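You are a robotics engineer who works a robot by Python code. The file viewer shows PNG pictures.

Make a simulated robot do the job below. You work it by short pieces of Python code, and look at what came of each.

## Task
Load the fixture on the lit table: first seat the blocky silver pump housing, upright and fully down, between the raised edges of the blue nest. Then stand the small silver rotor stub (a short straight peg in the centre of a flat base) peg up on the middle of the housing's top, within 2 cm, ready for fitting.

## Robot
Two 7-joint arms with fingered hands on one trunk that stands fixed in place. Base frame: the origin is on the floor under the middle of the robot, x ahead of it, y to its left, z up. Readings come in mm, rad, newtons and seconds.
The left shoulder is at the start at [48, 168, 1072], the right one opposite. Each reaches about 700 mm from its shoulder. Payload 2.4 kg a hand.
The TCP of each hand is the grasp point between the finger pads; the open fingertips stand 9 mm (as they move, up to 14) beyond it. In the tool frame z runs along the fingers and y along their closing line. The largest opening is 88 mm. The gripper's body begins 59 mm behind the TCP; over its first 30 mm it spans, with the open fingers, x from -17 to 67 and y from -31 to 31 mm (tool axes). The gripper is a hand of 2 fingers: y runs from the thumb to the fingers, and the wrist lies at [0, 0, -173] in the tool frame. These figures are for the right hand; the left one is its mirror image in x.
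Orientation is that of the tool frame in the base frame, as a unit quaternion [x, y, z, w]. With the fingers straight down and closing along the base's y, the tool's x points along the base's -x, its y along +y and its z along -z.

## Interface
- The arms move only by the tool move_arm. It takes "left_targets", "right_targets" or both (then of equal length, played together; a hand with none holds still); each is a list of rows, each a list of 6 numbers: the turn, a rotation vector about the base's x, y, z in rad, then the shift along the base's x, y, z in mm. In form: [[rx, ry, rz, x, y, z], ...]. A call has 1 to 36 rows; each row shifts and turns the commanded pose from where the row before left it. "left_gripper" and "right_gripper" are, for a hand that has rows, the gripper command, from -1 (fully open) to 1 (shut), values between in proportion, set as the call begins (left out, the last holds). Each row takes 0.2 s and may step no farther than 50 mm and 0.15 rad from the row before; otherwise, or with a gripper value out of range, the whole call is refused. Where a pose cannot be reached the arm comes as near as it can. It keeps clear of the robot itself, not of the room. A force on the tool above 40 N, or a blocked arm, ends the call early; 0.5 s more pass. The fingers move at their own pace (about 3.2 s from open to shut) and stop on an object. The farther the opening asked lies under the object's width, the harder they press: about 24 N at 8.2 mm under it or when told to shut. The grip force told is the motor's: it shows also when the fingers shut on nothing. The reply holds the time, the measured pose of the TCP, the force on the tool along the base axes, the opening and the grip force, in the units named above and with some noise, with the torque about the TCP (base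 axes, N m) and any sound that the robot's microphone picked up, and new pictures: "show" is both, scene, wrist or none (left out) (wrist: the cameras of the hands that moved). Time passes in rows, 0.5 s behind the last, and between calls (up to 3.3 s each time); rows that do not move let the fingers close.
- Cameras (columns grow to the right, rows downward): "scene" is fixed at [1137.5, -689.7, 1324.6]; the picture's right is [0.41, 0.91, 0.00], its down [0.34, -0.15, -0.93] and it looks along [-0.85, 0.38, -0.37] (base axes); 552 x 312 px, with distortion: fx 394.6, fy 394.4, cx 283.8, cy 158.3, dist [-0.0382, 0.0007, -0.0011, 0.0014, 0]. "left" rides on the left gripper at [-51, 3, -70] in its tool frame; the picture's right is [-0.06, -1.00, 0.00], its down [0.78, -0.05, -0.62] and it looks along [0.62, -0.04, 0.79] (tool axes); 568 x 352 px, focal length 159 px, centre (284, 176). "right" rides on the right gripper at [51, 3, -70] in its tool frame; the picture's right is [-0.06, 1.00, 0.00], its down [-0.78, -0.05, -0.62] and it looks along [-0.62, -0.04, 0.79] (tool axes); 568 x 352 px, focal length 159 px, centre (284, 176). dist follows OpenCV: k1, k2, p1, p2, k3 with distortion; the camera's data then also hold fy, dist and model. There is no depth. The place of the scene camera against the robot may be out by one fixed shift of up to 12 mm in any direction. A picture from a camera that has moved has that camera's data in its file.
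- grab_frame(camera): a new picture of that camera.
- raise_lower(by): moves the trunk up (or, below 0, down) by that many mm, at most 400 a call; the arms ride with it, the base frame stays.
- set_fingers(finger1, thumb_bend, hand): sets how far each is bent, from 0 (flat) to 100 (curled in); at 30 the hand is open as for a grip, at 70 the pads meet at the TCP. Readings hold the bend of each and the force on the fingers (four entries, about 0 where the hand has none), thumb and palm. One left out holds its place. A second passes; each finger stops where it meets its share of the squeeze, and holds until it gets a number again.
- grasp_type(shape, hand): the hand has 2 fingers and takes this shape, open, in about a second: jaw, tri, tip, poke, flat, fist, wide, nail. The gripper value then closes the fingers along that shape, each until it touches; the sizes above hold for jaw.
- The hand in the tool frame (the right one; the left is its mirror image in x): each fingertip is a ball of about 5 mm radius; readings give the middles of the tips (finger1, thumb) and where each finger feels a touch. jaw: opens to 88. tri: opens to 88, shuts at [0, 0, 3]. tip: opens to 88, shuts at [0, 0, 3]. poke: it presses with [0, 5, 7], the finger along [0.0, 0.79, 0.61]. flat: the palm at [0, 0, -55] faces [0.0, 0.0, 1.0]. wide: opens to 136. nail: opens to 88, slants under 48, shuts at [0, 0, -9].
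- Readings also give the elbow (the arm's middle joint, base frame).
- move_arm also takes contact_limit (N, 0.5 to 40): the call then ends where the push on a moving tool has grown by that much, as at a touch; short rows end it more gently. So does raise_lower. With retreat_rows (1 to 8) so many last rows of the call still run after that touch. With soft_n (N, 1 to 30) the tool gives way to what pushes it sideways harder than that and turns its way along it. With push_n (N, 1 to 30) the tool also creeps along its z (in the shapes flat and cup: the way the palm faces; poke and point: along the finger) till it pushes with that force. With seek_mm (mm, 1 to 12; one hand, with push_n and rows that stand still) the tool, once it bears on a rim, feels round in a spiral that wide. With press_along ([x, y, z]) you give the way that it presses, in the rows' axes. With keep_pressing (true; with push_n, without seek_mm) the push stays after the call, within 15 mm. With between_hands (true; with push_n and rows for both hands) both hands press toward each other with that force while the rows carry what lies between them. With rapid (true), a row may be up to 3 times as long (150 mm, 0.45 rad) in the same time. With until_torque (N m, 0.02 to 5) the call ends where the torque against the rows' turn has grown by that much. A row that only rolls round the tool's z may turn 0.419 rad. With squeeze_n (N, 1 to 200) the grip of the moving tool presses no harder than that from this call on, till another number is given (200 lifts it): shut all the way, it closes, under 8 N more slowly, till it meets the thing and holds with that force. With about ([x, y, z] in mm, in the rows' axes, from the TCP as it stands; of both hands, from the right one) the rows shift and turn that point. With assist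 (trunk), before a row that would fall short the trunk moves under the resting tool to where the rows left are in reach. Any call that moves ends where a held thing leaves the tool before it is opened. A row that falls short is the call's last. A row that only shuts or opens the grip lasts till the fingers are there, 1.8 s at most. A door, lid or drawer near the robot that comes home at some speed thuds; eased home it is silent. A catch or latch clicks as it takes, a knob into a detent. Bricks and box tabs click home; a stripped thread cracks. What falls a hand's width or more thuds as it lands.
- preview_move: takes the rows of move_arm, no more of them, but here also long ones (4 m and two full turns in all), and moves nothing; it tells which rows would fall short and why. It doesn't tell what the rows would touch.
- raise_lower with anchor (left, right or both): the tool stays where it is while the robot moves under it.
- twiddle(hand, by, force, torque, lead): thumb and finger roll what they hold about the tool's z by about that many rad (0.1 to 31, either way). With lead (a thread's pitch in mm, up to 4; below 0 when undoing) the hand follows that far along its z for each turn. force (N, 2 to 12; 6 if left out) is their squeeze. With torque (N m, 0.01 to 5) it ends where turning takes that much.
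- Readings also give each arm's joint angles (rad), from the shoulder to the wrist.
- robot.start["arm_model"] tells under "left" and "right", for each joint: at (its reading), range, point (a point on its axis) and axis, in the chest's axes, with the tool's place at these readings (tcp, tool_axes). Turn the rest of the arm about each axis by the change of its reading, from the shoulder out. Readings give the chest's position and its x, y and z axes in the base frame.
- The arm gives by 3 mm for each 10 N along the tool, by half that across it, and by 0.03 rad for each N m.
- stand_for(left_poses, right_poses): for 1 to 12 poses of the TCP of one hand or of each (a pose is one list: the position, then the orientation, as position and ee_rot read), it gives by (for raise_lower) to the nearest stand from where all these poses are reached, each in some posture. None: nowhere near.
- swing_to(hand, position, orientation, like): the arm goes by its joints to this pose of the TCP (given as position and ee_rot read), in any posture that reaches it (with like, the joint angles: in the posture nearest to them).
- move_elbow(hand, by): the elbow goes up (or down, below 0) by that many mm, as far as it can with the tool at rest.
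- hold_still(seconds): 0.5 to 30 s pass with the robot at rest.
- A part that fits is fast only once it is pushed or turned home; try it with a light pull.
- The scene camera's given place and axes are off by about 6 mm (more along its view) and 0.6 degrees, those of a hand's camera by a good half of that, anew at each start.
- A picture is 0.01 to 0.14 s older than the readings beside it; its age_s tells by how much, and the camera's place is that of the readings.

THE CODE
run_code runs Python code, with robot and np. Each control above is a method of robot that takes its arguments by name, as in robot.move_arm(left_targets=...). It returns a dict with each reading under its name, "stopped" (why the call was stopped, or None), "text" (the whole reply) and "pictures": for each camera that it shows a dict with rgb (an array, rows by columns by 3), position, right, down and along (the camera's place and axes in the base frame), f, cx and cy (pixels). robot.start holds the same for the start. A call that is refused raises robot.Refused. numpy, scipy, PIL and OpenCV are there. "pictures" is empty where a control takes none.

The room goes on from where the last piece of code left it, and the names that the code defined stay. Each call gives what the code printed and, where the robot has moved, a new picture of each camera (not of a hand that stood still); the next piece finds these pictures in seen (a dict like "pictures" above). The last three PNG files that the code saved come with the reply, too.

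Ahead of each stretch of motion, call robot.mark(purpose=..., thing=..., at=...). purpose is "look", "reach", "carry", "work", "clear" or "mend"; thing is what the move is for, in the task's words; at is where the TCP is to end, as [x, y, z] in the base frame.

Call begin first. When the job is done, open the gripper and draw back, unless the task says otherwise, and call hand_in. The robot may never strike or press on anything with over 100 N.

Request:
begin()

```text
The code runs in /workdir/runs/start0.
clock: 0.0
left_position: [378.4, -34.7, 1223.5]
left_ee_rot: [-0.001, 1.0, 0.0, 0.0]
left_wrist_force: [-0.7, 0.0, -0.1]
left_ft_torque: [0.03, -0.01, -0.02]
left_finger_gap: 87.7
left_grip_force: 0.1
left_shape: jaw
left_bend: [30.0, 30.0]
left_finger forces: [0.0, 0.0, 0.0, 0.0, 0.1, 0.0]
left_fingertips: [[0.4, 49.2, 3.1], [0.0, -49.7, 3.0]]
left_joint angles: [2.555, -0.052, -1.796, 0.763, -0.754, 2.007, -0.667]
left_elbow: [228.3, 127.6, 1272.7]
right_position: [246.4, -349.0, 1153.1]
right_ee_rot: [0.0, 1.0, -0.001, 0.0]
right_wrist_force: [-0.4, -0.3, 0.2]
right_ft_torque: [0.04, -0.01, -0.02]
right_finger_gap: 88.3
right_grip_force: 0.0
right_shape: jaw
right_bend: [30.0, 30.0]
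right_finger forces: [0.0, 0.0, 0.0, 0.0, 0.1, 0.1]
right_fingertips: [[0.4, 49.4, 4.2], [0.3, -48.7, 1.7]]
right_joint angles: [0.466, 2.119, 0.201, 1.782, 2.253, -1.963, -1.262]
right_elbow: [21.6, -394.7, 1217.0]
trunk travel left (down, up): [-302.0, 548.0]
chest position: [31.0, -2.1, 1072.9]
chest axes: [[0.9933, 0.0006, -0.1156], [-0.0004, 1.0, 0.0017], [0.1156, -0.0017, 0.9933]]
at 0 s; pictures: scene, right, left
```

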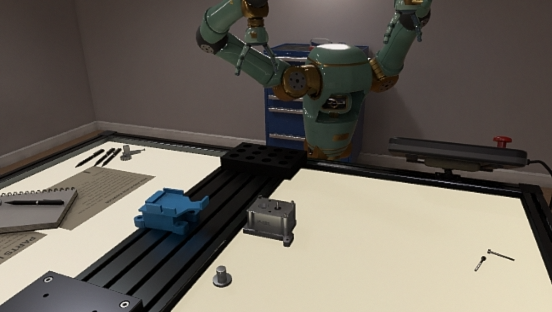

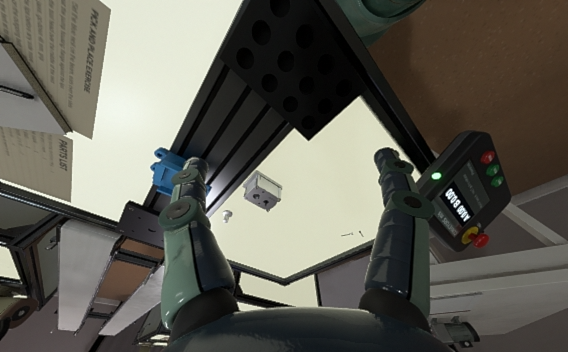

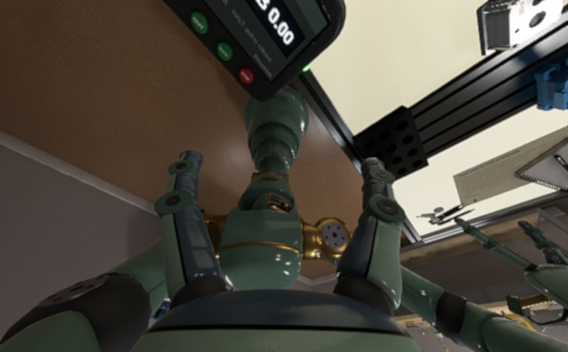

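```python
from PIL import Image
import cv2, json
s=robot.start
print(s.keys())
for k,p in s['pictures'].items():
    print(k,{a:(b if a!='rgb' else b.shape) for a,b in p.items()})
print(s['arm_model'])
def up(p,box,sc,name):
    im=Image.fromarray(p['rgb']).crop(box)
    im=im.resize((im.width*sc,im.height*sc),Image.BICUBIC); im.save(name)
P0=s['pictures']
up(P0['scene'],(110,160,330,312),5,'a.png')
up(P0['right'],(130,120,310,250),6,'b.png')
up(P0['left'],(420,0,568,130),6,'c.png')
```

```text
dict_keys(['stopped', 'text', 'clock', 'left_position', 'left_ee_rot', 'left_wrist_force', 'left_ft_torque', 'left_finger_gap', 'left_grip_force', 'left_shape', 'left_bend', 'left_finger forces', 'left_fingertips', 'left_joint angles', 'left_elbow', 'right_position', 'right_ee_rot', 'right_wrist_force', 'right_ft_torque', 'right_finger_gap', 'right_grip_force', 'right_shape', 'right_bend', 'right_finger forces', 'right_fingertips', 'right_joint angles', 'right_elbow', 'trunk travel left (down, up)', 'chest position', 'chest axes', 'pictures', 'arm_model'])
scene {'position': array([1137.5, -689.7, 1324.6]), 'right': array([0.4125, 0.9109, 0.    ]), 'down': array([ 0.3372, -0.1527, -0.929 ]), 'along': array([-0.8462,  0.3832, -0.3701]), 'f': 394.6, 'cx': 283.8, 'cy': 158.3, 'fy': 394.4, 'dist': array([-0.0382,  0.0007, -0.0011,  0.0014,  0.    ]), 'model': 'radial', 'age_s': 0.024, 'rgb': (312, 552, 3)}
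right {'position': array([ 196. , -346.1, 1225.8]), 'right': array([0.0625, 0.998 , 0.0014]), 'down': array([ 0.7846, -0.0499,  0.6181]), 'along': array([ 0.6169, -0.0375, -0.7861]), 'f': 159.2, 'cx': 284.0, 'cy': 176.0, 'age_s': 0.031, 'rgb': (352, 568, 3)}
left {'position': array([ 431.1,  -30.8, 1292.2]), 'right': array([ 6.180e-02, -9.981e-01,  3.000e-04]), 'down': array([-0.7841, -0.0484,  0.6187]), 'along': array([-0.6175, -0.0385, -0.7857]), 'f': 159.2, 'cx': 284.0, 'cy': 176.0, 'age_s': 0.04, 'rgb': (352, 568, 3)}
{'left': {'at': [2.55446, -0.05271, -1.79594, 0.76323, -0.75468, 2.00748, -0.66741], 'range': [[-1.15192, 2.96706], [-0.40143, 2.56563], [-2.56563, 2.56563], [0.03491, 2.51327], [-2.86234, 2.86234], [-2.00713, 2.00713], [-3.00197, 3.00197]], 'point': [[17.1, 105.6, 0.0], [17.1, 169.7, -0.1], [61.8, 165.5, 67.4], [170.4, 129.0, 220.6], [218.3, 90.6, 278.6], [304.4, -29.9, 361.5], [310.8, -30.1, 306.9]], 'axis': [[-0.0002, -1.0, 0.0017], [-0.834, 0.0011, 0.5518], [-0.551, 0.0514, -0.8329], [0.8195, 0.222, -0.5284], [-0.5072, 0.7102, -0.4882], [0.7798, 0.6194, 0.091], [-0.1181, 0.0029, 0.993]], 'slides': [False, False, False, False, False, False, False], 'tcp': [324.8, -30.4, 189.6], 'tool_axes': [[-0.993, -0.0006, -0.1181], [-0.0003, 1.0, -0.0029], [0.1181, -0.0029, -0.993]]}, 'right': {'at': [0.46548, 2.11953, 0.20089, 1.78233, 2.2527, -1.96367, -1.26222], 'range': [[-1.15192, 2.96706], [-0.40143, 2.56563], [-2.56563, 2.56563], [0.03491, 2.51327], [-2.86234, 2.86234], [-2.00713, 2.00713], [-3.00197, 3.00197]], 'point': [[17.1, -101.9, 0.3], [17.0, -166.0, 0.4], [-2.1, -235.1, 38.3], [-24.7, -393.6, 143.0], [39.8, -393.4, 197.5], [180.6, -345.6, 279.4], [187.0, -345.7, 224.8]], 'axis': [[-0.0002, -1.0, 0.0017], [-0.8924, -0.0006, -0.4512], [-0.2355, -0.8524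, 0.4669], [-0.5552, 0.5123, 0.6552], [0.8294, 0.2816, 0.4825], [0.3013, -0.9528, 0.0382], [0.1172, -0.0028, -0.9931]], 'slides': [False, False, False, False, False, False, False], 'tcp': [200.9, -346.1, 107.5], 'tool_axes': [[-0.9931, 0.0, -0.1172], [0.0003, 1.0, -0.0028], [0.1172, -0.0028, -0.9931]]}}
at 0 s; pictures: a.png, b.png, c.png
```

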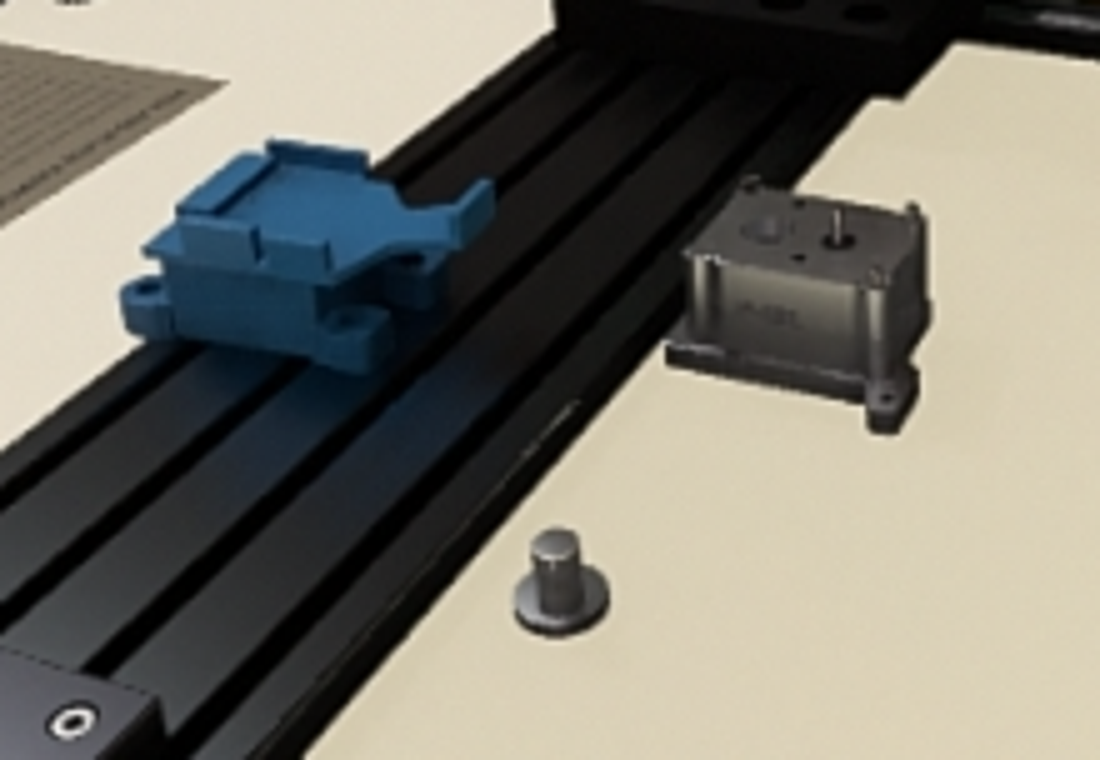

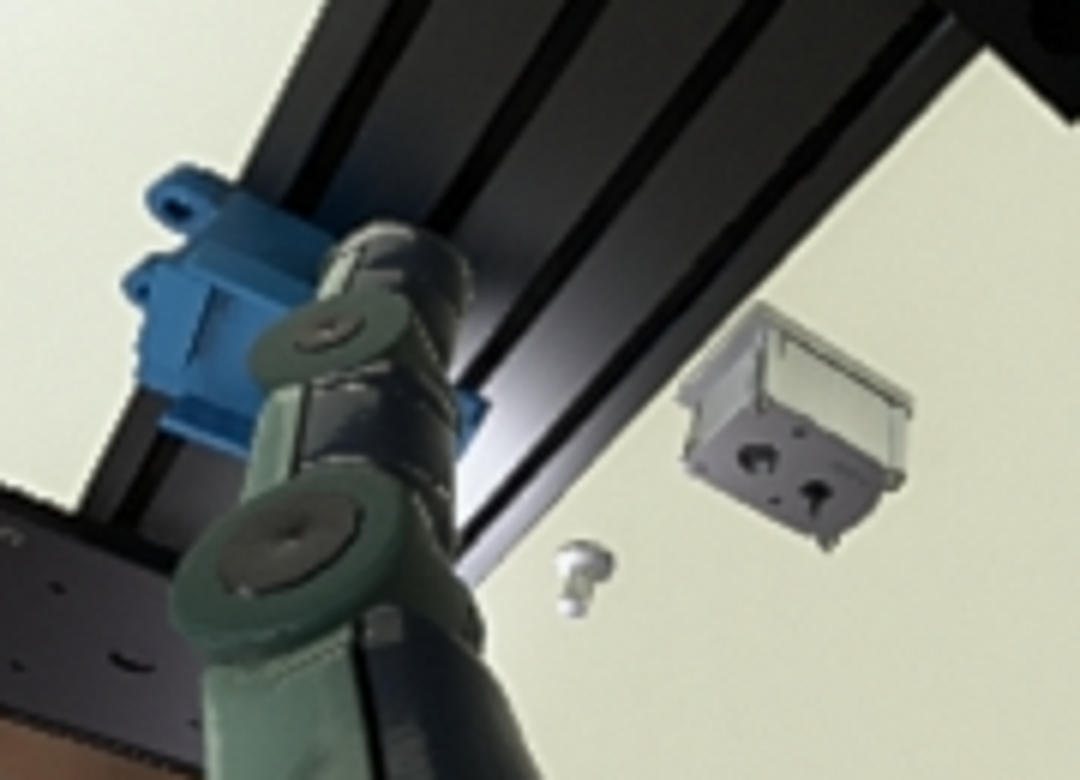

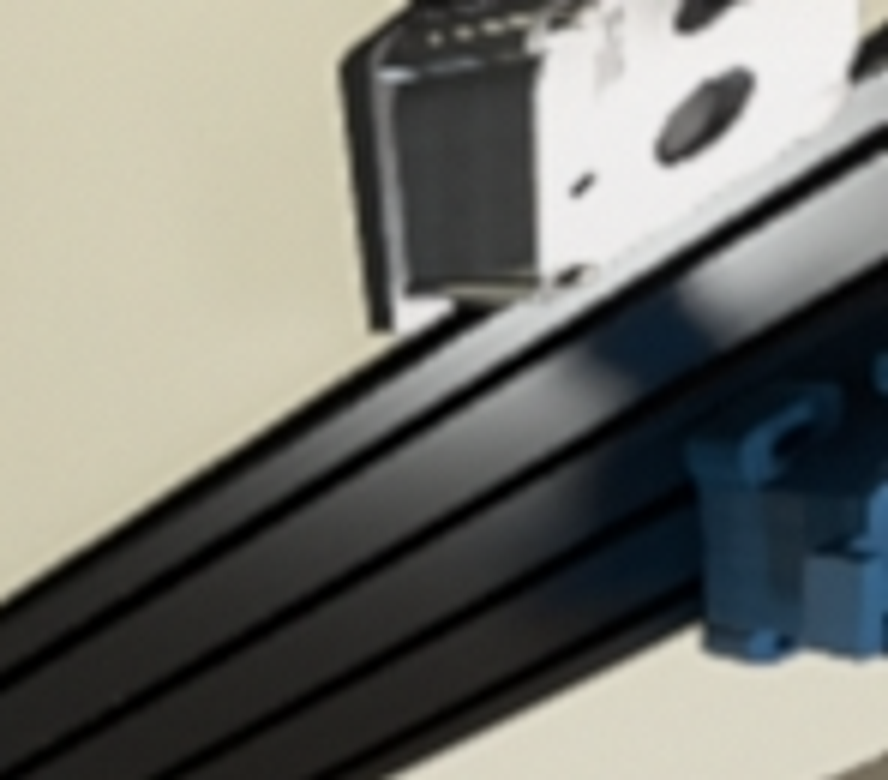

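```python
from scipy.spatial.transform import Rotation as Rot
from scipy.optimize import least_squares
def ray(p,u,v):
    if 'dist' in p:
        K=np.array([[p['f'],0,p['cx']],[0,p['fy'],p['cy']],[0,0,1.]])
        x,y=cv2.undistortPoints(np.array([[[u,v]]],float),K,np.array(p['dist']))[0,0]
    else:
        x=(u-p['cx'])/p['f']; y=(v-p['cy'])/p['f']
    d=x*np.array(p['right'])+y*np.array(p['down'])+np.array(p['along'])
    return np.array(p['position'],float),d/np.linalg.norm(d)
def proj(p,X):
    X=np.atleast_2d(X)-p['position']
    c=np.stack([X@p['right'],X@p['down'],X@p['along']],1)
    x=c[:,0]/c[:,2];y=c[:,1]/c[:,2]
    if 'dist' in p:
        k1,k2,p1,p2,k3=p['dist'];r=x*x+y*y;g=1+k1*r+k2*r*r+k3*r**3
        x,y=x*g+2*p1*x*y+p2*(r+2*x*x),y*g+p1*(r+2*y*y)+2*p2*x*y
    return np.stack([p['f']*x+p['cx'],p.get('fy',p['f'])*y+p['cy']],1)
def tri(obs):
    A=np.zeros((3,3));b=np.zeros(3);R=[]
    for p,u,v in obs:
        o,d=ray(p,u,v);M=np.eye(3)-np.outer(d,d);A+=M;b+=M@o;R.append((o,M))
    X=np.linalg.solve(A,b)
    return X.round(1),[round(float(np.linalg.norm(M@(X-o))),1) for o,M in R]
def onz(p,u,v,z):
    o,d=ray(p,u,v);return (o+d*(z-o[2])/d[2]).round(1)
def cp(box,sc,x,y): return (box[0]+(x+.5)/sc-.5, box[1]+(y+.5)/sc-.5)
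S,R0,L0=P0['scene'],P0['right'],P0['left']
a=lambda x,y:cp((110,160),5,x,y); b=lambda x,y:cp((130,120),6,x,y); c=lambda x,y:cp((420,0),6,x,y)
print('stub top',tri([(S,*a(555,543)),(R0,*b(572,607))]))
print('stub base',tri([(S,*a(562,597)),(R0,*b(584,562))]))
print('bore',tri([(S,*a(768,228)),(R0,*b(757,458)),(L0,*c(705,115))]))
print('pin hole',tri([(S,*a(838,240)),(R0,*b(817,492))]))
print('small hole',tri([(S,*a(798,258)),(R0,*b(774,500))]))
print('small hole2',tri([(S,*a(800,203)),(R0,*b(800,432)),(L0,*c(582,185))]))
def avg(cam,n=8):
    fs=[robot.grab_frame(camera=cam) for i in range(n)]
    ps=[f['pictures'][cam] if 'pictures' in f else f for f in fs]
    p=dict(ps[-1]); p['rgb']=np.mean([q['rgb'].astype(float) for q in ps],0).round().astype(np.uint8)
    for k in ['position','right','down','along']:
        p[k]=np.mean([q[k] for q in ps],0)
    return p
S=avg('scene')
up(S,(125,175,220,245),11,'a.png')
up(S,(230,185,310,255),11,'b.png')
```

```text
stub top (array([ 607.9, -562.1,  915.6]), [2.3, 2.3])
stub base (array([ 603.1, -560.7,  889.7]), [1.5, 1.5])
bore (array([ 488. , -436. ,  938.9]), [7.9, 5.1, 9.1])
pin hole (array([ 499.5, -413.6,  941.8]), [1.5, 1.5])
small hole (array([ 504.6, -433.2,  940.7]), [1.4, 1.4])
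small hole2 (array([ 473.2, -415.8,  939.2]), [7.7, 4.7, 8.7])
at 0 s; pictures: a.png, b.png
```

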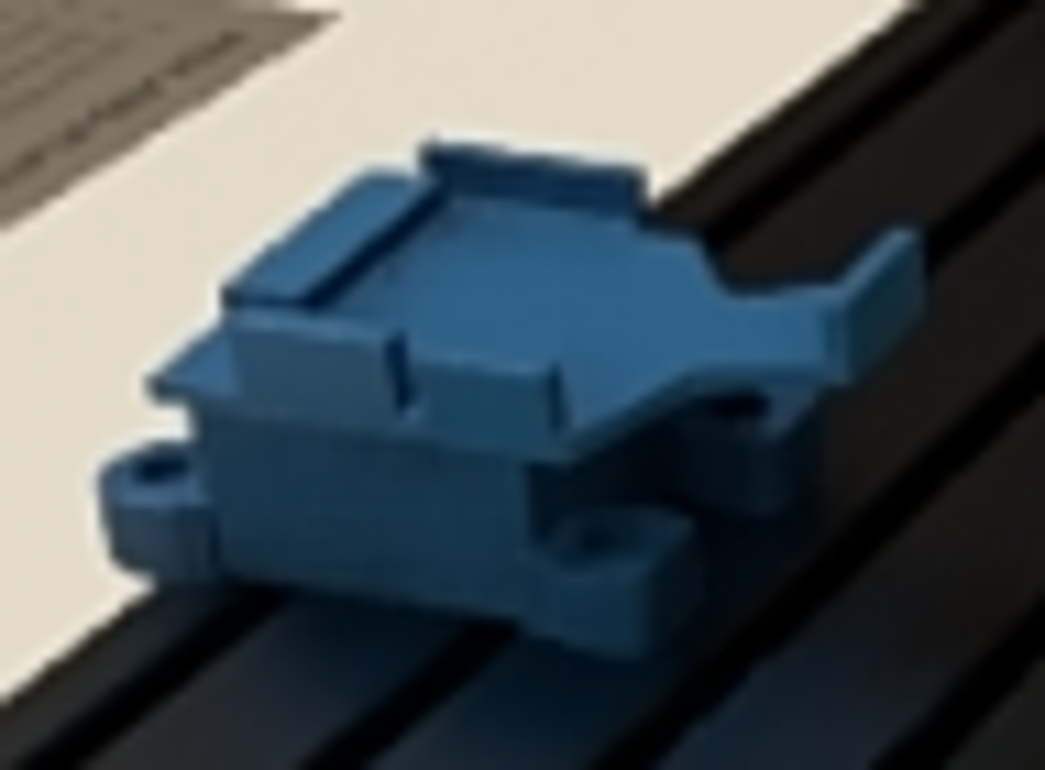

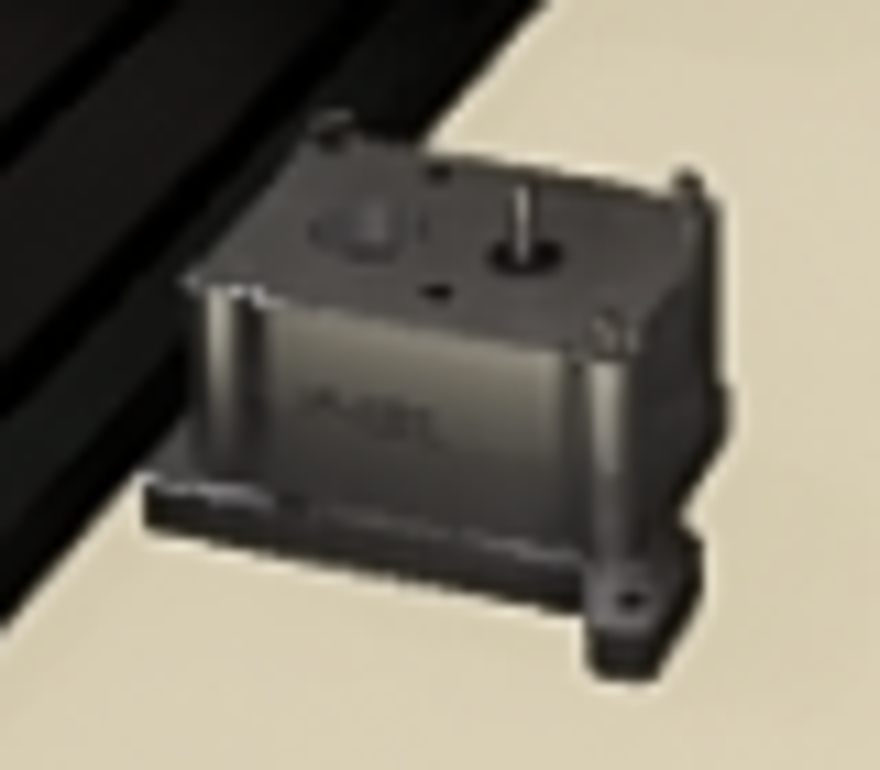

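```python
R0=avg('right');L0=avg('left')
up(R0,(235,160,295,220),14,'a.png')
up(R0,(140,135,225,210),11,'b.png')
h=lambda x,y:cp((230,185),11,x,y); n=lambda x,y:cp((125,175),11,x,y)
for nm,pt in dict(TL=(325,135),TR=(700,200),BR=(615,345),BL=(205,280),bore=(368,230),pin=(525,255)).items():
    print(nm,onz(S,*h(*pt),941))
for nm,pt in dict(fl=(145,527),fr=(585,612),ear=(625,678)).items():
    print(nm,onz(S,*h(*pt),886))
def quat(yaw,tilt=0,tdir=None):
    R=Rot.from_euler('z',yaw,degrees=True)*Rot.from_euler('y',-tilt,degrees=True)*Rot.from_quat([0,1,0,0])
    return R.as_quat()
for pos in ([490,-425,925],[605,-561,905],[470,-570,990]):
  for yaw in (-40,-25,0):
    for tilt in (0,20,40):
        r=robot.stand_for(right_poses=[list(pos)+list(quat(yaw,tilt))])
        print(pos,yaw,tilt,r['text'][:150])
```

```text
TL [ 439.2 -430.7  941. ]
TR [ 492.5 -376.5  941. ]
BR [ 534.7 -413.2  941. ]
BL [ 483.3 -470.8  941. ]
bore [ 477.9 -437.2  941. ]
pin [ 498.4 -414.6  941. ]
fl [ 473.3 -481.1  886. ]
fr [ 532.5 -418.1  886. ]
ear [ 554.2 -420.2  886. ]
[490, -425, 925] -40 0 by: None
[490, -425, 925] -40 20 by: 0.0
[490, -425, 925] -40 40 by: 0.0
[490, -425, 925] -25 0 by: None
[490, -425, 925] -25 20 by: 0.0
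[490, -425, 925] -25 40 by: 0.0
[490, -425, 925] 0 0 by: None
[490, -425, 925] 0 20 by: 0.0
[490, -425, 925] 0 40 by: 0.0
[605, -561, 905] -40 0 by: None
[605, -561, 905] -40 20 by: None
[605, -561, 905] -40 40 by: None
[605, -561, 905] -25 0 by: None
[605, -561, 905] -25 20 by: None
[605, -561, 905] -25 40 by: None
[605, -561, 905] 0 0 by: None
[605, -561, 905] 0 20 by: None
[605, -561, 905] 0 40 by: None
[470, -570, 990] -40 0 by: None
[470, -570, 990] -40 20 by: None
[470, -570, 990] -40 40 by: 0.0
[470, -570, 990] -25 0 by: None
[470, -570, 990] -25 20 by: None
[470, -570, 990] -25 40 by: 0.0
[470, -570, 990] 0 0 by: None
[470, -570, 990] 0 20 by: None
[470, -570, 990] 0 40 by: None
at 0 s; pictures: scene, a.png, b.png
```

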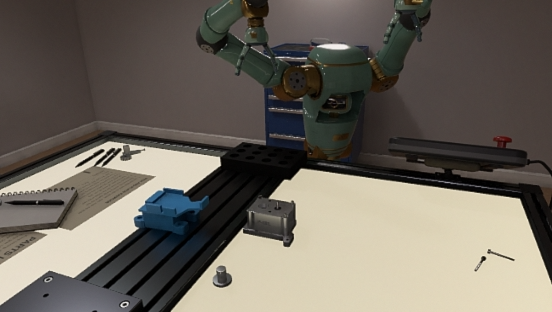

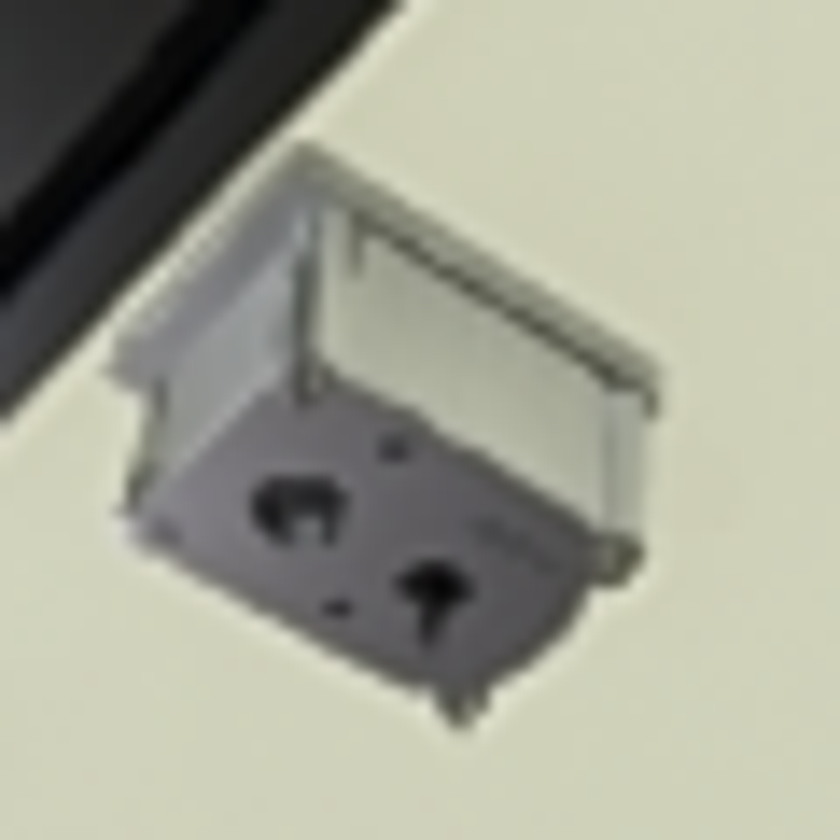

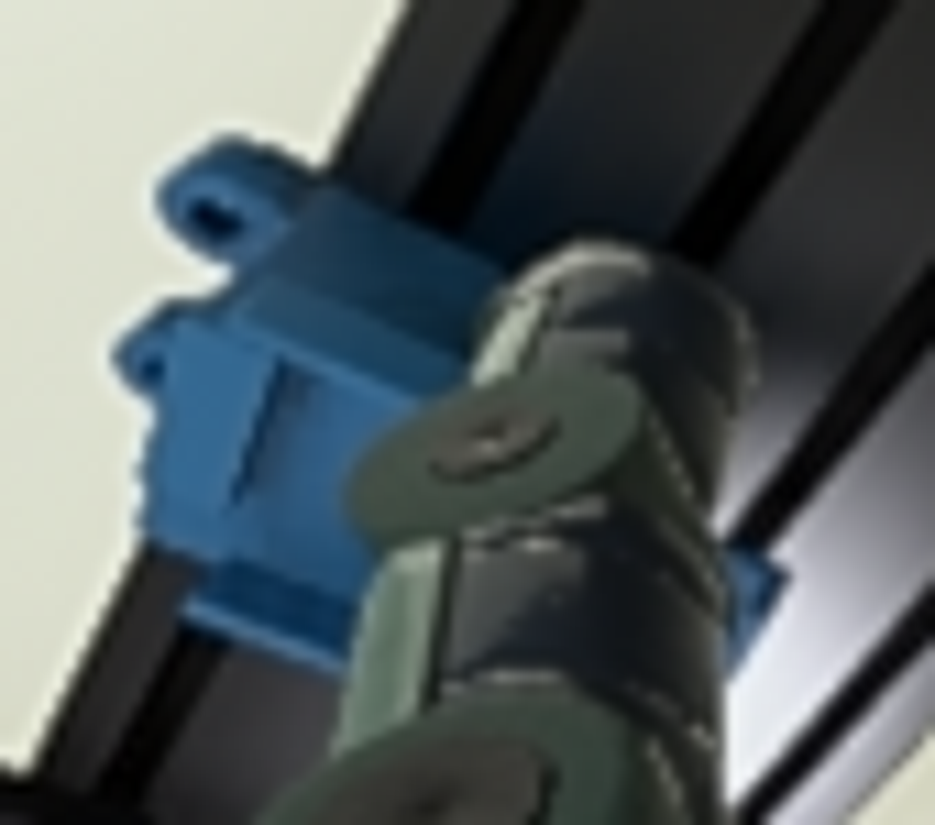

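```python
r_=lambda x,y:cp((140,135),11,x,y)
print('tab corner',tri([(S,*n(915,232)),(R0,*r_(787,575))]))
print('far wall left top',tri([(S,*n(425,145)),(R0,*r_(235,318))]))
print('near wall left top',tri([(S,*n(230,318)),(R0,*r_(185,610))]))
print('near-left ear hole',tri([(S,*n(162,465)),(R0,*r_(150,365))]))
for pos in ([488,-424,925],[605,-561,905],[480,-580,995]):
  for yaw in (-43,):
    for tilt in (10,15,25,30,35,45,50,55,60,70,80,90):
        r=robot.stand_for(right_poses=[list(pos)+list(quat(yaw,tilt))])
        print(pos,yaw,tilt,r['text'][:150])
```

```text
tab corner (array([ 426.6, -531.3,  957.6]), [5.4, 5.4])
far wall left top (array([ 357.8, -609.9,  959. ]), [5.3, 5.3])
near wall left top (array([ 424. , -653.4,  963.9]), [4.5, 4.5])
near-left ear hole (array([ 391.1, -668.3,  921.3]), [3.3, 3.3])
[488, -424, 925] -43 10 by: 0.0
[488, -424, 925] -43 15 by: 0.0
[488, -424, 925] -43 25 by: 0.0
[488, -424, 925] -43 30 by: 0.0
[488, -424, 925] -43 35 by: 0.0
[488, -424, 925] -43 45 by: 0.0
[488, -424, 925] -43 50 by: 0.0
[488, -424, 925] -43 55 by: 0.0
[488, -424, 925] -43 60 by: 0.0
[488, -424, 925] -43 70 by: 0.0
[488, -424, 925] -43 80 by: 0.0
[488, -424, 925] -43 90 by: 0.0
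[605, -561, 905] -43 10 by: None
[605, -561, 905] -43 15 by: None
[605, -561, 905] -43 25 by: None
[605, -561, 905] -43 30 by: None
[605, -561, 905] -43 35 by: None
[605, -561, 905] -43 45 by: None
[605, -561, 905] -43 50 by: None
[605, -561, 905] -43 55 by: None
[605, -561, 905] -43 60 by: None
[605, -561, 905] -43 70 by: None
[605, -561, 905] -43 80 by: -200.0
[605, -561, 905] -43 90 by: -200.0
[480, -580, 995] -43 10 by: None
[480, -580, 995] -43 15 by: None
[480, -580, 995] -43 25 by: None
[480, -580, 995] -43 30 by: None
[480, -580, 995] -43 35 by: None
[480, -580, 995] -43 45 by: 0.0
[480, -580, 995] -43 50 by: 0.0
[480, -580, 995] -43 55 by: 0.0
[480, -580, 995] -43 60 by: 0.0
[480, -580, 995] -43 70 by: -100.0
[480, -580, 995] -43 80 by: -100.0
[480, -580, 995] -43 90 by: -100.0
at 0 s; pictures: scene
```

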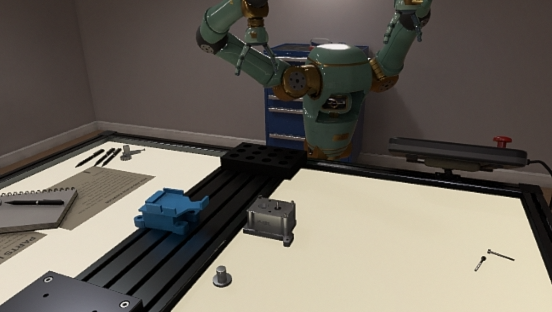

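```python
sh=np.array([48,-168.]);u=np.array([np.cos(np.radians(-35.3)),np.sin(np.radians(-35.3))])
for tilt in (0,30,45,55,65,75,85):
    out=[]
    for d in (520,560,600,620,640,650,660,670,680,690,700,710):
        r=robot.stand_for(right_poses=[list(sh+u*d)+[905]+list(quat(-35.3,tilt))])
        out.append((d,r.get('by')))
    print(tilt,out)
st=robot.start
def prev(pos,q,st):
    dR=(Rot.from_quat(q)*Rot.from_quat(st['right_ee_rot']).inv()).as_rotvec()
    return robot.preview_move(right_targets=[list(dR)+list(np.array(pos)-np.array(st['right_position']))])
for tilt in (0,45,60,70):
    print(tilt,prev([603,-561,905],quat(-35,tilt),st)['text'])
```

```text
0 [(520, None), (560, None), (600, None), (620, None), (640, None), (650, None), (660, None), (670, None), (680, None), (690, None), (700, None), (710, None)]
30 [(520, -100.0), (560, -100.0), (600, None), (620, None), (640, None), (650, None), (660, None), (670, None), (680, None), (690, None), (700, None), (710, None)]
45 [(520, 0.0), (560, -100.0), (600, -100.0), (620, -100.0), (640, None), (650, None), (660, None), (670, None), (680, None), (690, None), (700, None), (710, None)]
55 [(520, 0.0), (560, -100.0), (600, -100.0), (620, -100.0), (640, -100.0), (650, -100.0), (660, None), (670, None), (680, None), (690, None), (700, None), (710, None)]
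65 [(520, 0.0), (560, 0.0), (600, -100.0), (620, -100.0), (640, -200.0), (650, -200.0), (660, -200.0), (670, -200.0), (680, None), (690, None), (700, None), (710, None)]
75 [(520, 0.0), (560, 0.0), (600, -100.0), (620, -200.0), (640, -200.0), (650, -200.0), (660, -200.0), (670, -200.0), (680, -200.0), (690, None), (700, None), (710, None)]
85 [(520, 0.0), (560, 0.0), (600, -100.0), (620, -200.0), (640, -200.0), (650, -200.0), (660, -200.0), (670, -200.0), (680, -200.0), (690, -200.0), (700, None), (710, None)]
0 right hand would fall short: row 1 (row 1: the arm is stretched; short by 192.0 mm and 0.244 rad; no clear posture reaches the last pose from here; with assist the robot looks for a place from which the rows are in reach)
right fingertips at the last pose, as now bent (base frame): [[630.0, -521.0, 904.0], [573.0, -601.0, 905.0]]
45 right hand would fall short: row 1 (row 1: joint 1 at its end (1 is at the shoulder); short by 66.0 mm and 0.14 rad; no clear posture reaches the last pose from here; with assist the robot looks for a place from which the rows are in reach)
right fingertips at the last pose, as now bent (base frame): [[632.0, -522.0, 905.0], [575.0, -602.0, 905.0]]
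60 right hand would fall short: row 1 (row 1: joint 1 at its end (1 is at the shoulder); short by 39.0 mm and 0.105 rad; the last pose is in reach with the trunk moved by -50.0 mm; with assist the robot looks for a place from which the rows are in reach)
right fingertips at the last pose, as now bent (base frame): [[632.0, -523.0, 906.0], [576.0, -603.0, 906.0]]
70 right hand would fall short: row 1 (row 1: joint 1 at its end (1 is at the shoulder); short by 33.0 mm and 0.105 rad; the last pose is in reach with the trunk moved by -50.0 mm; with assist the robot looks for a place from which the rows are in reach)
right fingertips at the last pose, as now bent (base frame): [[633.0, -523.0, 906.0], [576.0, -603.0, 907.0]]
at 0 s; pictures: scene
```

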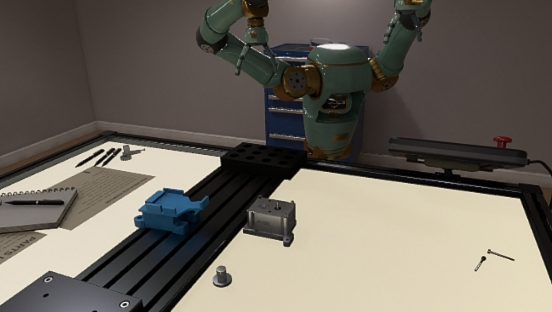

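```python
import re
def short(t): 
    m=re.search(r'rad; (.*?); with assist',t); return m.group(1) if m else t[:120]
for yaw in (-35,-45):
  for tilt in (46,48,50,52,54,56,58):
    print(yaw,tilt,short(prev([603,-561,905],quat(yaw,tilt),st)['text']))
for d in (480,500,520,540,560,580):
    print(d,short(prev(list(sh+u*d)+[905],quat(-35,0),st)['text']))
for tilt in (0,10,15,20,25,30,35,40):
    print('nest',tilt,short(prev([415,-590,990],quat(-43,tilt),st)['text']))
up(S,(180,0,460,200),4,'a.png')
up(L0,(130,0,568,330),3,'b.png')
up(R0,(130,0,568,330),3,'c.png')
```

```text
-35 46 no clear posture reaches the last pose from here
-35 48 no clear posture reaches the last pose from here
-35 50 no clear posture reaches the last pose from here
-35 52 no clear posture reaches the last pose from here
-35 54 the last pose is in reach with the trunk moved by -150.0 mm
-35 56 the last pose is in reach with the trunk moved by -100.0 mm
-35 58 the last pose is in reach with the trunk moved by -100.0 mm
-45 46 no clear posture reaches the last pose from here
-45 48 no clear posture reaches the last pose from here
-45 50 no clear posture reaches the last pose from here
-45 52 no clear posture reaches the last pose from here
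-45 54 no clear posture reaches the last pose from here
-45 56 the last pose is in reach with the trunk moved by -100.0 mm
-45 58 the last pose is in reach with the trunk moved by -100.0 mm
480 every row is in reach
right fingertips at the last pose, as now bent (base frame): [[466.0, -405.0, 904.0], [410.0, -485
500 every row is in reach
right fingertips at the last pose, as now bent (base frame): [[483.0, -417.0, 904.0], [427.0, -497
520 every row is in reach
right fingertips at the last pose, as now bent (base frame): [[499.0, -428.0, 904.0], [443.0, -508
540 no clear posture reaches the last pose from here; it does with the tool turned by [0.087, -0.524, 0.0] rad about the base axes
560 no clear posture reaches the last pose from here; it does with the tool turned by [-0.297, -0.436, 0.0] rad about the base axes
580 no clear posture reaches the last pose from here
nest 0 no clear posture reaches the last pose from here; it does with the tool turned by [-0.349, -0.384, 0.0] rad about the base axes
nest 10 no clear posture reaches the last pose from here; it does with the tool turned by [-0.349, -0.384, 0.0] rad about the base axes
nest 15 every row is in reach
right fingertips at the last pose, as now bent (base frame): [[448.0, -555.0, 989.0], [381.0, -626
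nest 20 every row is in reach
right fingertips at the last pose, as now bent (base frame): [[448.0, -555.0, 989.0], [381.0, -626
nest 25 every row is in reach
right fingertips at the last pose, as now bent (base frame): [[448.0, -555.0, 989.0], [381.0, -627
nest 30 every row is in reach
right fingertips at the last pose, as now bent (base frame): [[448.0, -555.0, 989.0], [381.0, -627
nest 35 every row is in reach
right fingertips at the last pose, as now bent (base frame): [[449.0, -556.0, 989.0], [381.0, -627
nest 40 every row is in reach
right fingertips at the last pose, as now bent (base frame): [[449.0, -556.0, 990.0], [382.0, -627
at 0 s; pictures: scene, a.png, b.png, c.png
```

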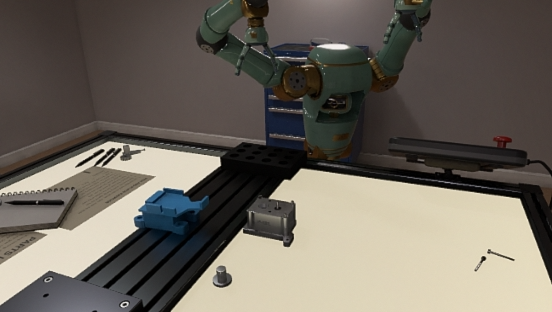

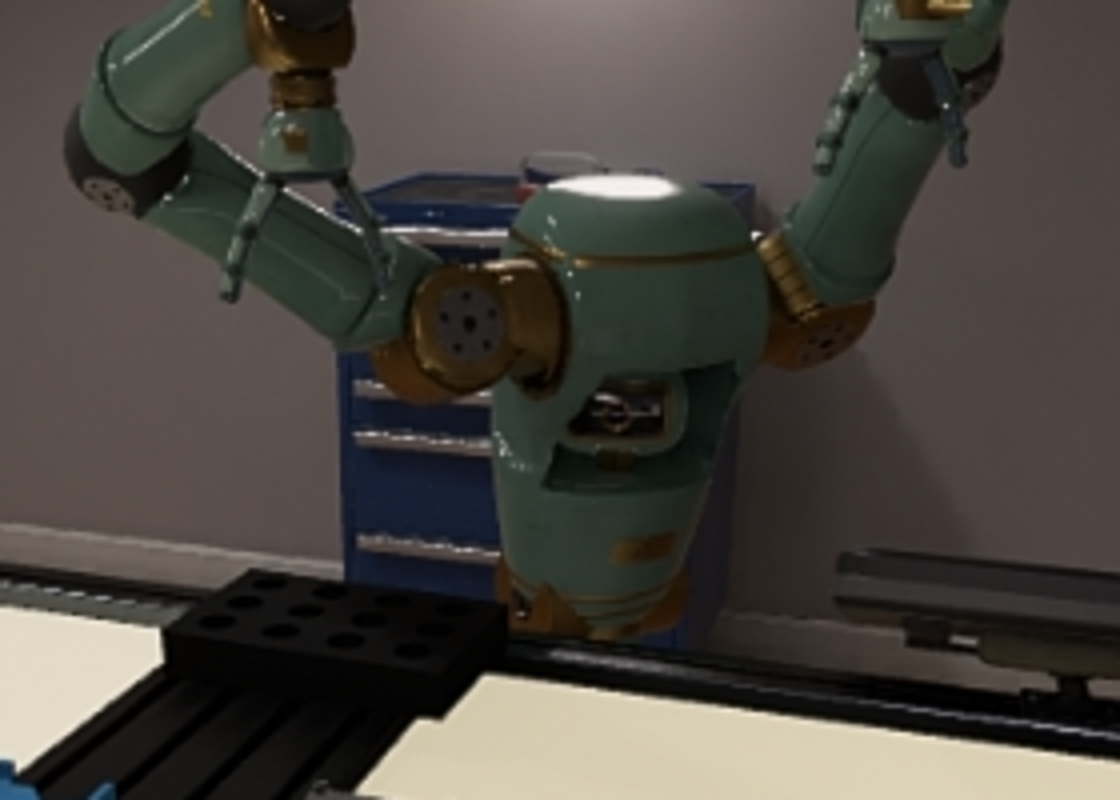

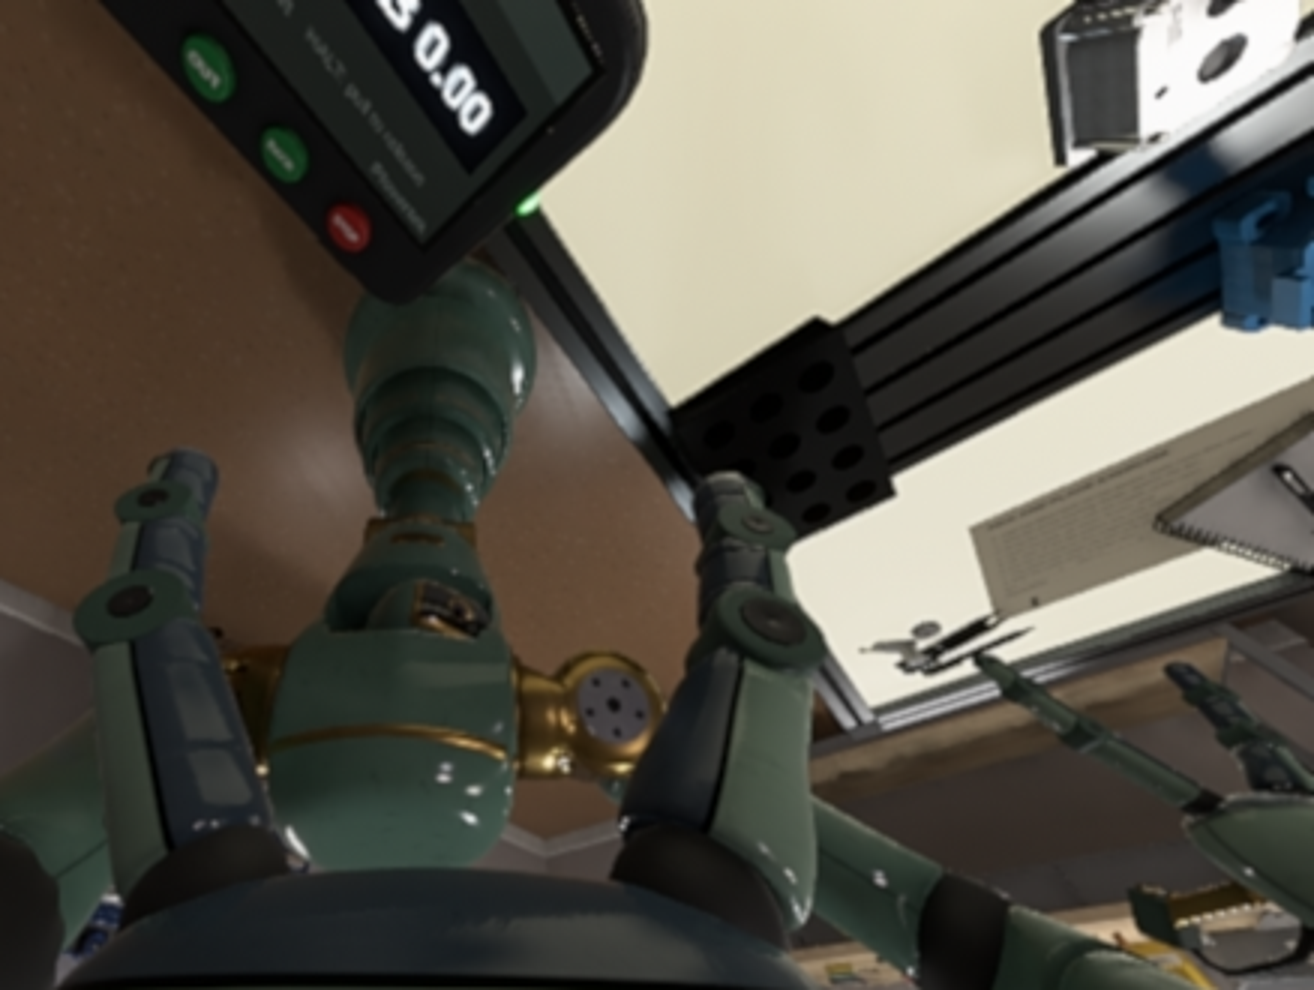

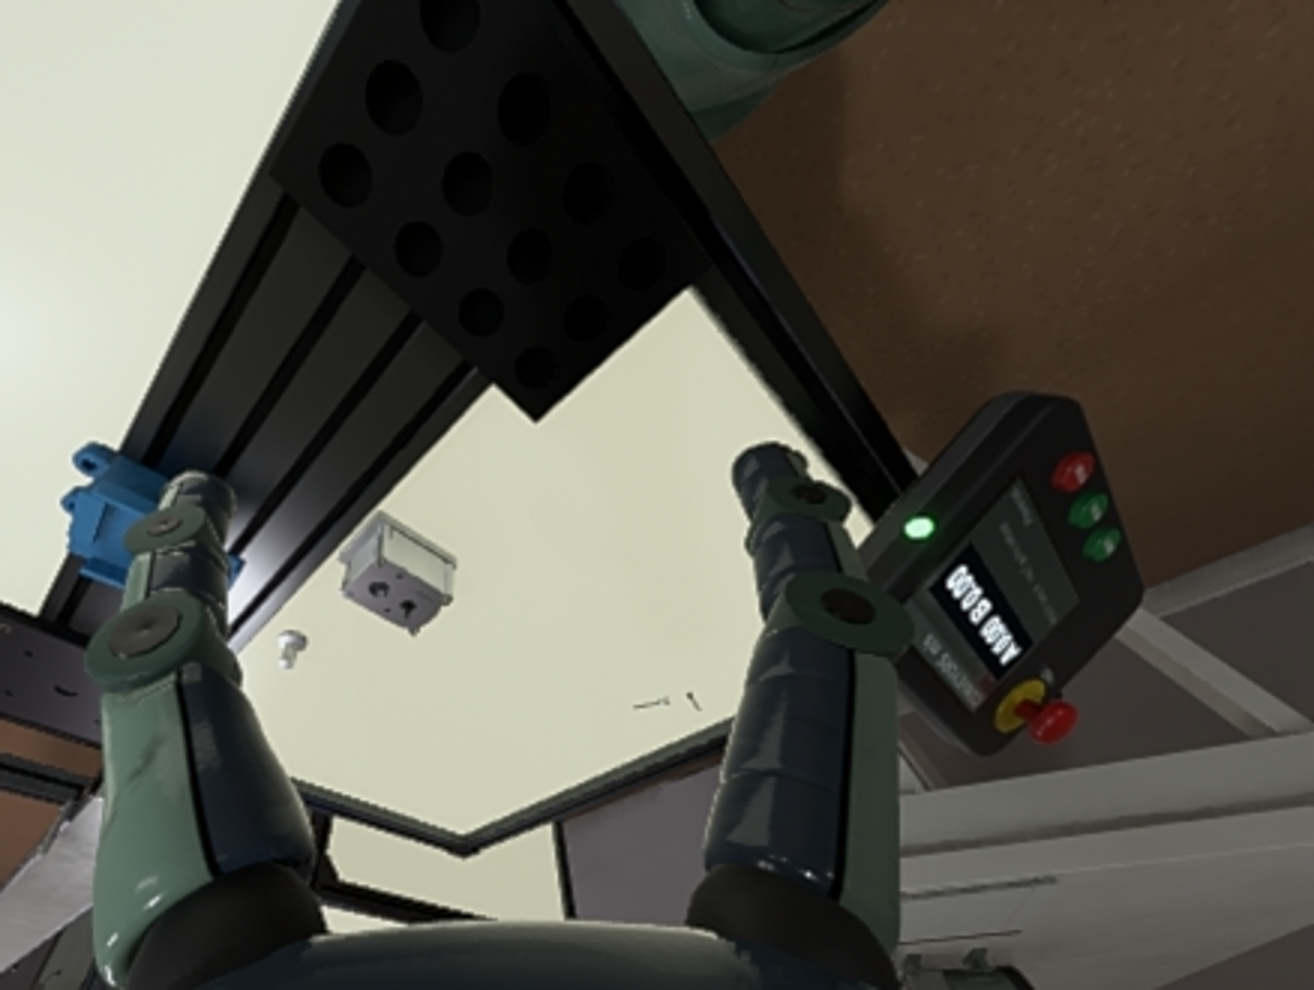

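```python
M=robot.start['arm_model']['right']
q0=np.array(M['at']);PT=np.array(M['point']);AX=np.array(M['axis']);AX/=np.linalg.norm(AX,axis=1)[:,None];RG=np.array(M['range'])
def fk(q,cpos=np.array(st['chest position']),cax=np.array(st['chest axes'])):
    R=np.eye(3);t=np.zeros(3);pts=[]
    for i in range(7):
        pts.append(R@PT[i]+t)
        Ri=Rot.from_rotvec(AX[i]*(q[i]-q0[i])).as_matrix()
        t=R@(PT[i]-Ri@PT[i])+t;R=R@Ri
    C=cax.T
    return cpos+C@(R@np.array(M['tcp'])+t), C@R@np.array(M['tool_axes']).T, np.array(pts)@C.T+cpos
print(fk(q0)[0])
def ik(pos,qt,qi,w=1e-2,**kw):
    Rt=Rot.from_quat(qt)
    def f(q):
        p,R,_=fk(q,**kw)
        return np.r_[(p-pos),200*(Rot.from_matrix(R)*Rt.inv()).as_rotvec(),w*(q-qi)]
    r=least_squares(f,np.clip(qi,RG[:,0]+1e-3,RG[:,1]-1e-3),bounds=(RG[:,0],RG[:,1]))
    return r.x,np.linalg.norm(r.fun[:6])
def quatf(yaw,tilt): return (Rot.from_quat(quat(yaw,tilt))*Rot.from_euler('z',180,degrees=True)).as_quat()
np.set_printoptions(precision=2,suppress=True,linewidth=170)
rng=np.random.default_rng(0)
sols=[]
for i in range(40):
    q,e=ik(np.array([455,-395,1050.]),quat(-43,20),rng.uniform(RG[:,0],RG[:,1]),w=0.3)
    if e<1: sols.append(q)
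for q in sorted(sols,key=lambda q:(q[1]>1.57,q[5]>0,q[2])): print(q,fk(q)[2][3])
# finger geometry
camT=dict(position=np.array([51,3,-70.]),right=np.array([-.0625,.998,0]),down=np.array([-.7846,-.0499,-.6181]),along=np.array([-.6169,-.0375,.7861]),f=159.2,cx=284,cy=176)
for x0 in (8,10,12):
  for pt in [(850,607),(805,497),(135,640),(165,527)]:
    o,d=ray(camT,*cp((130,0),3,*pt));print(x0,o+d*(x0-o[0])/d[0])
print('block corner',tri([(S,*cp((180,0),4,438,672)),(R0,*cp((130,0),3,536,421)),(L0,*cp((130,0),3,836,325))]))
print('block corner',tri([(S,*cp((180,0),4,162,630)),(R0,*cp((130,0),3,270,175)),(L0,*cp((130,0),3,896,494))]))
```

```text
[ 243.11941 -348.26221 1155.86734]
[ 1.92  1.11 -1.37  1.41  1.3  -1.8  -0.61] [ 186.88 -398.51 1109.86]
[ 1.9   1.11 -1.34  1.41  1.29 -1.81 -0.61] [ 187.81 -398.29 1107.77]
[ 1.55  1.01 -0.79  1.41  1.02 -2.01 -0.7 ] [ 208.84 -387.21 1068.35]
[ 1.55  1.01 -0.79  1.41  1.02 -2.01 -0.7 ] [ 208.84 -387.21 1068.35]
[ 1.63 -0.08  0.93  1.41 -1.22 -1.87 -1.99] [ 319.85 -167.18 1072.97]
[ 1.64 -0.09  0.95  1.41 -1.23 -1.86 -1.99] [ 319.81 -165.43 1075.38]
[ 2.12 -0.22  1.66  1.41 -1.84 -1.33 -2.01] [ 293.82 -134.93 1182.3 ]
[ 2.2  -0.21  1.78  1.41 -1.94 -1.25 -1.98] [ 286.06 -137.59 1198.72]
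[ 2.6   0.02  2.41  1.41 -2.7  -0.88 -1.6 ] [ 229.31 -192.55 1272.1 ]
[ 2.67  0.94 -2.57  1.41 -1.33  1.36  2.54] [ 161.86 -377.49 1201.73]
[ 2.67  0.94 -2.57  1.41 -1.33  1.36  2.54] [ 161.86 -377.49 1201.73]
[ 1.55  1.01 -0.79  1.41 -2.12  2.01  2.44] [ 208.82 -387.22 1068.28]
[ 1.55  1.01 -0.79  1.41 -2.12  2.01  2.44] [ 208.82 -387.22 1068.28]
[ 1.62 -0.07  0.91  1.41  1.95  1.89  1.16] [ 319.85 -169.52 1069.81]
[ 2.15 -0.22  1.7   1.41  1.26  1.3   1.14] [ 291.05 -135.63 1188.41]
[-0.33  2.52  0.05  1.41  2.28 -1.04 -0.78] [ 166.69 -324.85 1258.79]
[-0.39  2.3   0.38  1.41  1.95 -1.25 -0.64] [ 160.98 -363.29 1222.83]
[-0.55  2.14  0.74  1.41  1.72 -1.44 -0.59] [ 163.98 -385.5  1185.88]
[-0.98  2.03  1.42  1.41  1.43 -1.69 -0.58] [ 177.75 -398.82 1133.  ]
[-0.33  2.52  0.04  1.41 -0.85  1.03  2.36] [ 166.98 -323.51 1259.72]
[-0.49  2.18  0.62  1.41 -1.36  1.38  2.55] [ 162.36 -380.13 1197.02]
[-0.56  2.14  0.75  1.41 -1.43  1.44  2.56] [ 164.11 -386.03 1184.75]
[-0.58  2.13  0.79  1.41 -1.45  1.46  2.56] [ 164.72 -387.49 1181.26]
[-0.58  2.12  0.8   1.41 -1.46  1.46  2.56] [ 164.87 -387.82 1180.44]
8 [  8.    44.24 -32.97]
8 [  8.    51.04 -11.58]
8 [  8.   -38.76 -33.47]
8 [  8.   -46.39 -10.98]
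10 [ 10.    42.32 -34.7 ]
10 [ 10.    48.81 -14.3 ]
10 [ 10.   -36.82 -35.17]
10 [ 10.   -44.09 -13.73]
12 [ 12.    40.4  -36.42]
12 [ 12.    46.57 -17.01]
12 [ 12.   -34.87 -36.87]
12 [ 12.   -41.79 -16.47]
block corner (array([ 340.7, -307.3,  939.1]), [10.6, 5.1, 12.4])
block corner (array([ 202.7, -442.1,  938.3]), [10.8, 5.1, 12.1])
at 0 s; pictures: none, as the robot has not moved
```

```python
up(S,(225,35,290,85),14,'a.png')
up(S,(370,0,435,50),14,'b.png')
def tips(st,hand):
    R=Rot.from_quat(st[hand+'_ee_rot']);return np.array(st[hand+'_position'])+R.apply(np.array(st[hand+'_fingertips']))
print((proj(S,tips(st,'right'))-[225,35]+.5)*14,(proj(S,tips(st,'left'))-[370,0]+.5)*14)
print(R0['position'],L0['position'])
f=robot.grab_frame(camera='right');print(f.keys(), f.get('text'))
Gp=np.array([488,-424,931.]);Rg=Rot.from_quat(quat(-43,20));pre=Gp-120*Rg.apply([0,0,1])
for q3 in (-1.0,-1.3,-1.6,-1.9,-2.2):
    q,e=ik(pre,quat(-43,20),np.array([1.9-(q3+1.34)*.65,1.11,q3,1.41,1.29-(q3+1.34)*.5,-1.81,-0.61]),w=.3)
    path=np.array([fk(q0+(q-q0)*t)[0] for t in np.linspace(0,1,7)])
    print(q,fk(q)[2][3]);print(path.round(0).tolist())
```

```text
[[759.85 612.41]
 [227.61 640.64]] [[696.1  682.06]
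 [237.52 706.27]]
[ 196.  -346.1 1225.8] [ 431.1  -30.8 1292.2]
dict_keys(['stopped', 'text', 'taken', 'pictures']) taken
[ 1.68  1.07 -1.03  1.4   1.15 -1.9  -0.65] [ 198.77 -393.89 1084.13]
[[243.0, -348.0, 1156.0], [253.0, -401.0, 1126.0], [275.0, -434.0, 1086.0], [311.0, -447.0, 1049.0], [358.0, -441.0, 1025.0], [409.0, -422.0, 1022.0], [458.0, -396.0, 1044.0]]
[ 1.86  1.11 -1.31  1.4   1.27 -1.81 -0.62] [ 189.69 -397.81 1103.3 ]
[[243.0, -348.0, 1156.0], [251.0, -401.0, 1123.0], [274.0, -432.0, 1080.0], [312.0, -441.0, 1040.0], [360.0, -433.0, 1017.0], [411.0, -415.0, 1017.0], [458.0, -396.0, 1044.0]]
[ 2.05  1.12 -1.59  1.4   1.38 -1.72 -0.59] [ 182.13 -398.9  1122.28]
[[243.0, -348.0, 1156.0], [250.0, -401.0, 1119.0], [274.0, -430.0, 1072.0], [315.0, -434.0, 1031.0], [365.0, -422.0, 1008.0], [415.0, -405.0, 1011.0], [458.0, -396.0, 1044.0]]
[ 2.25  1.1  -1.88  1.4   1.48 -1.62 -0.58] [ 175.72 -397.39 1141.73]
[[243.0, -348.0, 1156.0], [250.0, -401.0, 1114.0], [277.0, -426.0, 1062.0], [321.0, -423.0, 1020.0], [373.0, -407.0, 998.0], [421.0, -392.0, 1005.0], [458.0, -396.0, 1044.0]]
[ 2.43  1.06 -2.15  1.4   1.6  -1.52 -0.58] [ 170.34 -392.97 1162.43]
[[243.0, -348.0, 1156.0], [251.0, -400.0, 1109.0], [282.0, -419.0, 1052.0], [331.0, -408.0, 1008.0], [383.0, -386.0, 989.0], [429.0, -376.0, 999.0], [458.0, -396.0, 1044.0]]
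at 0 s; pictures: a.png, b.png
```

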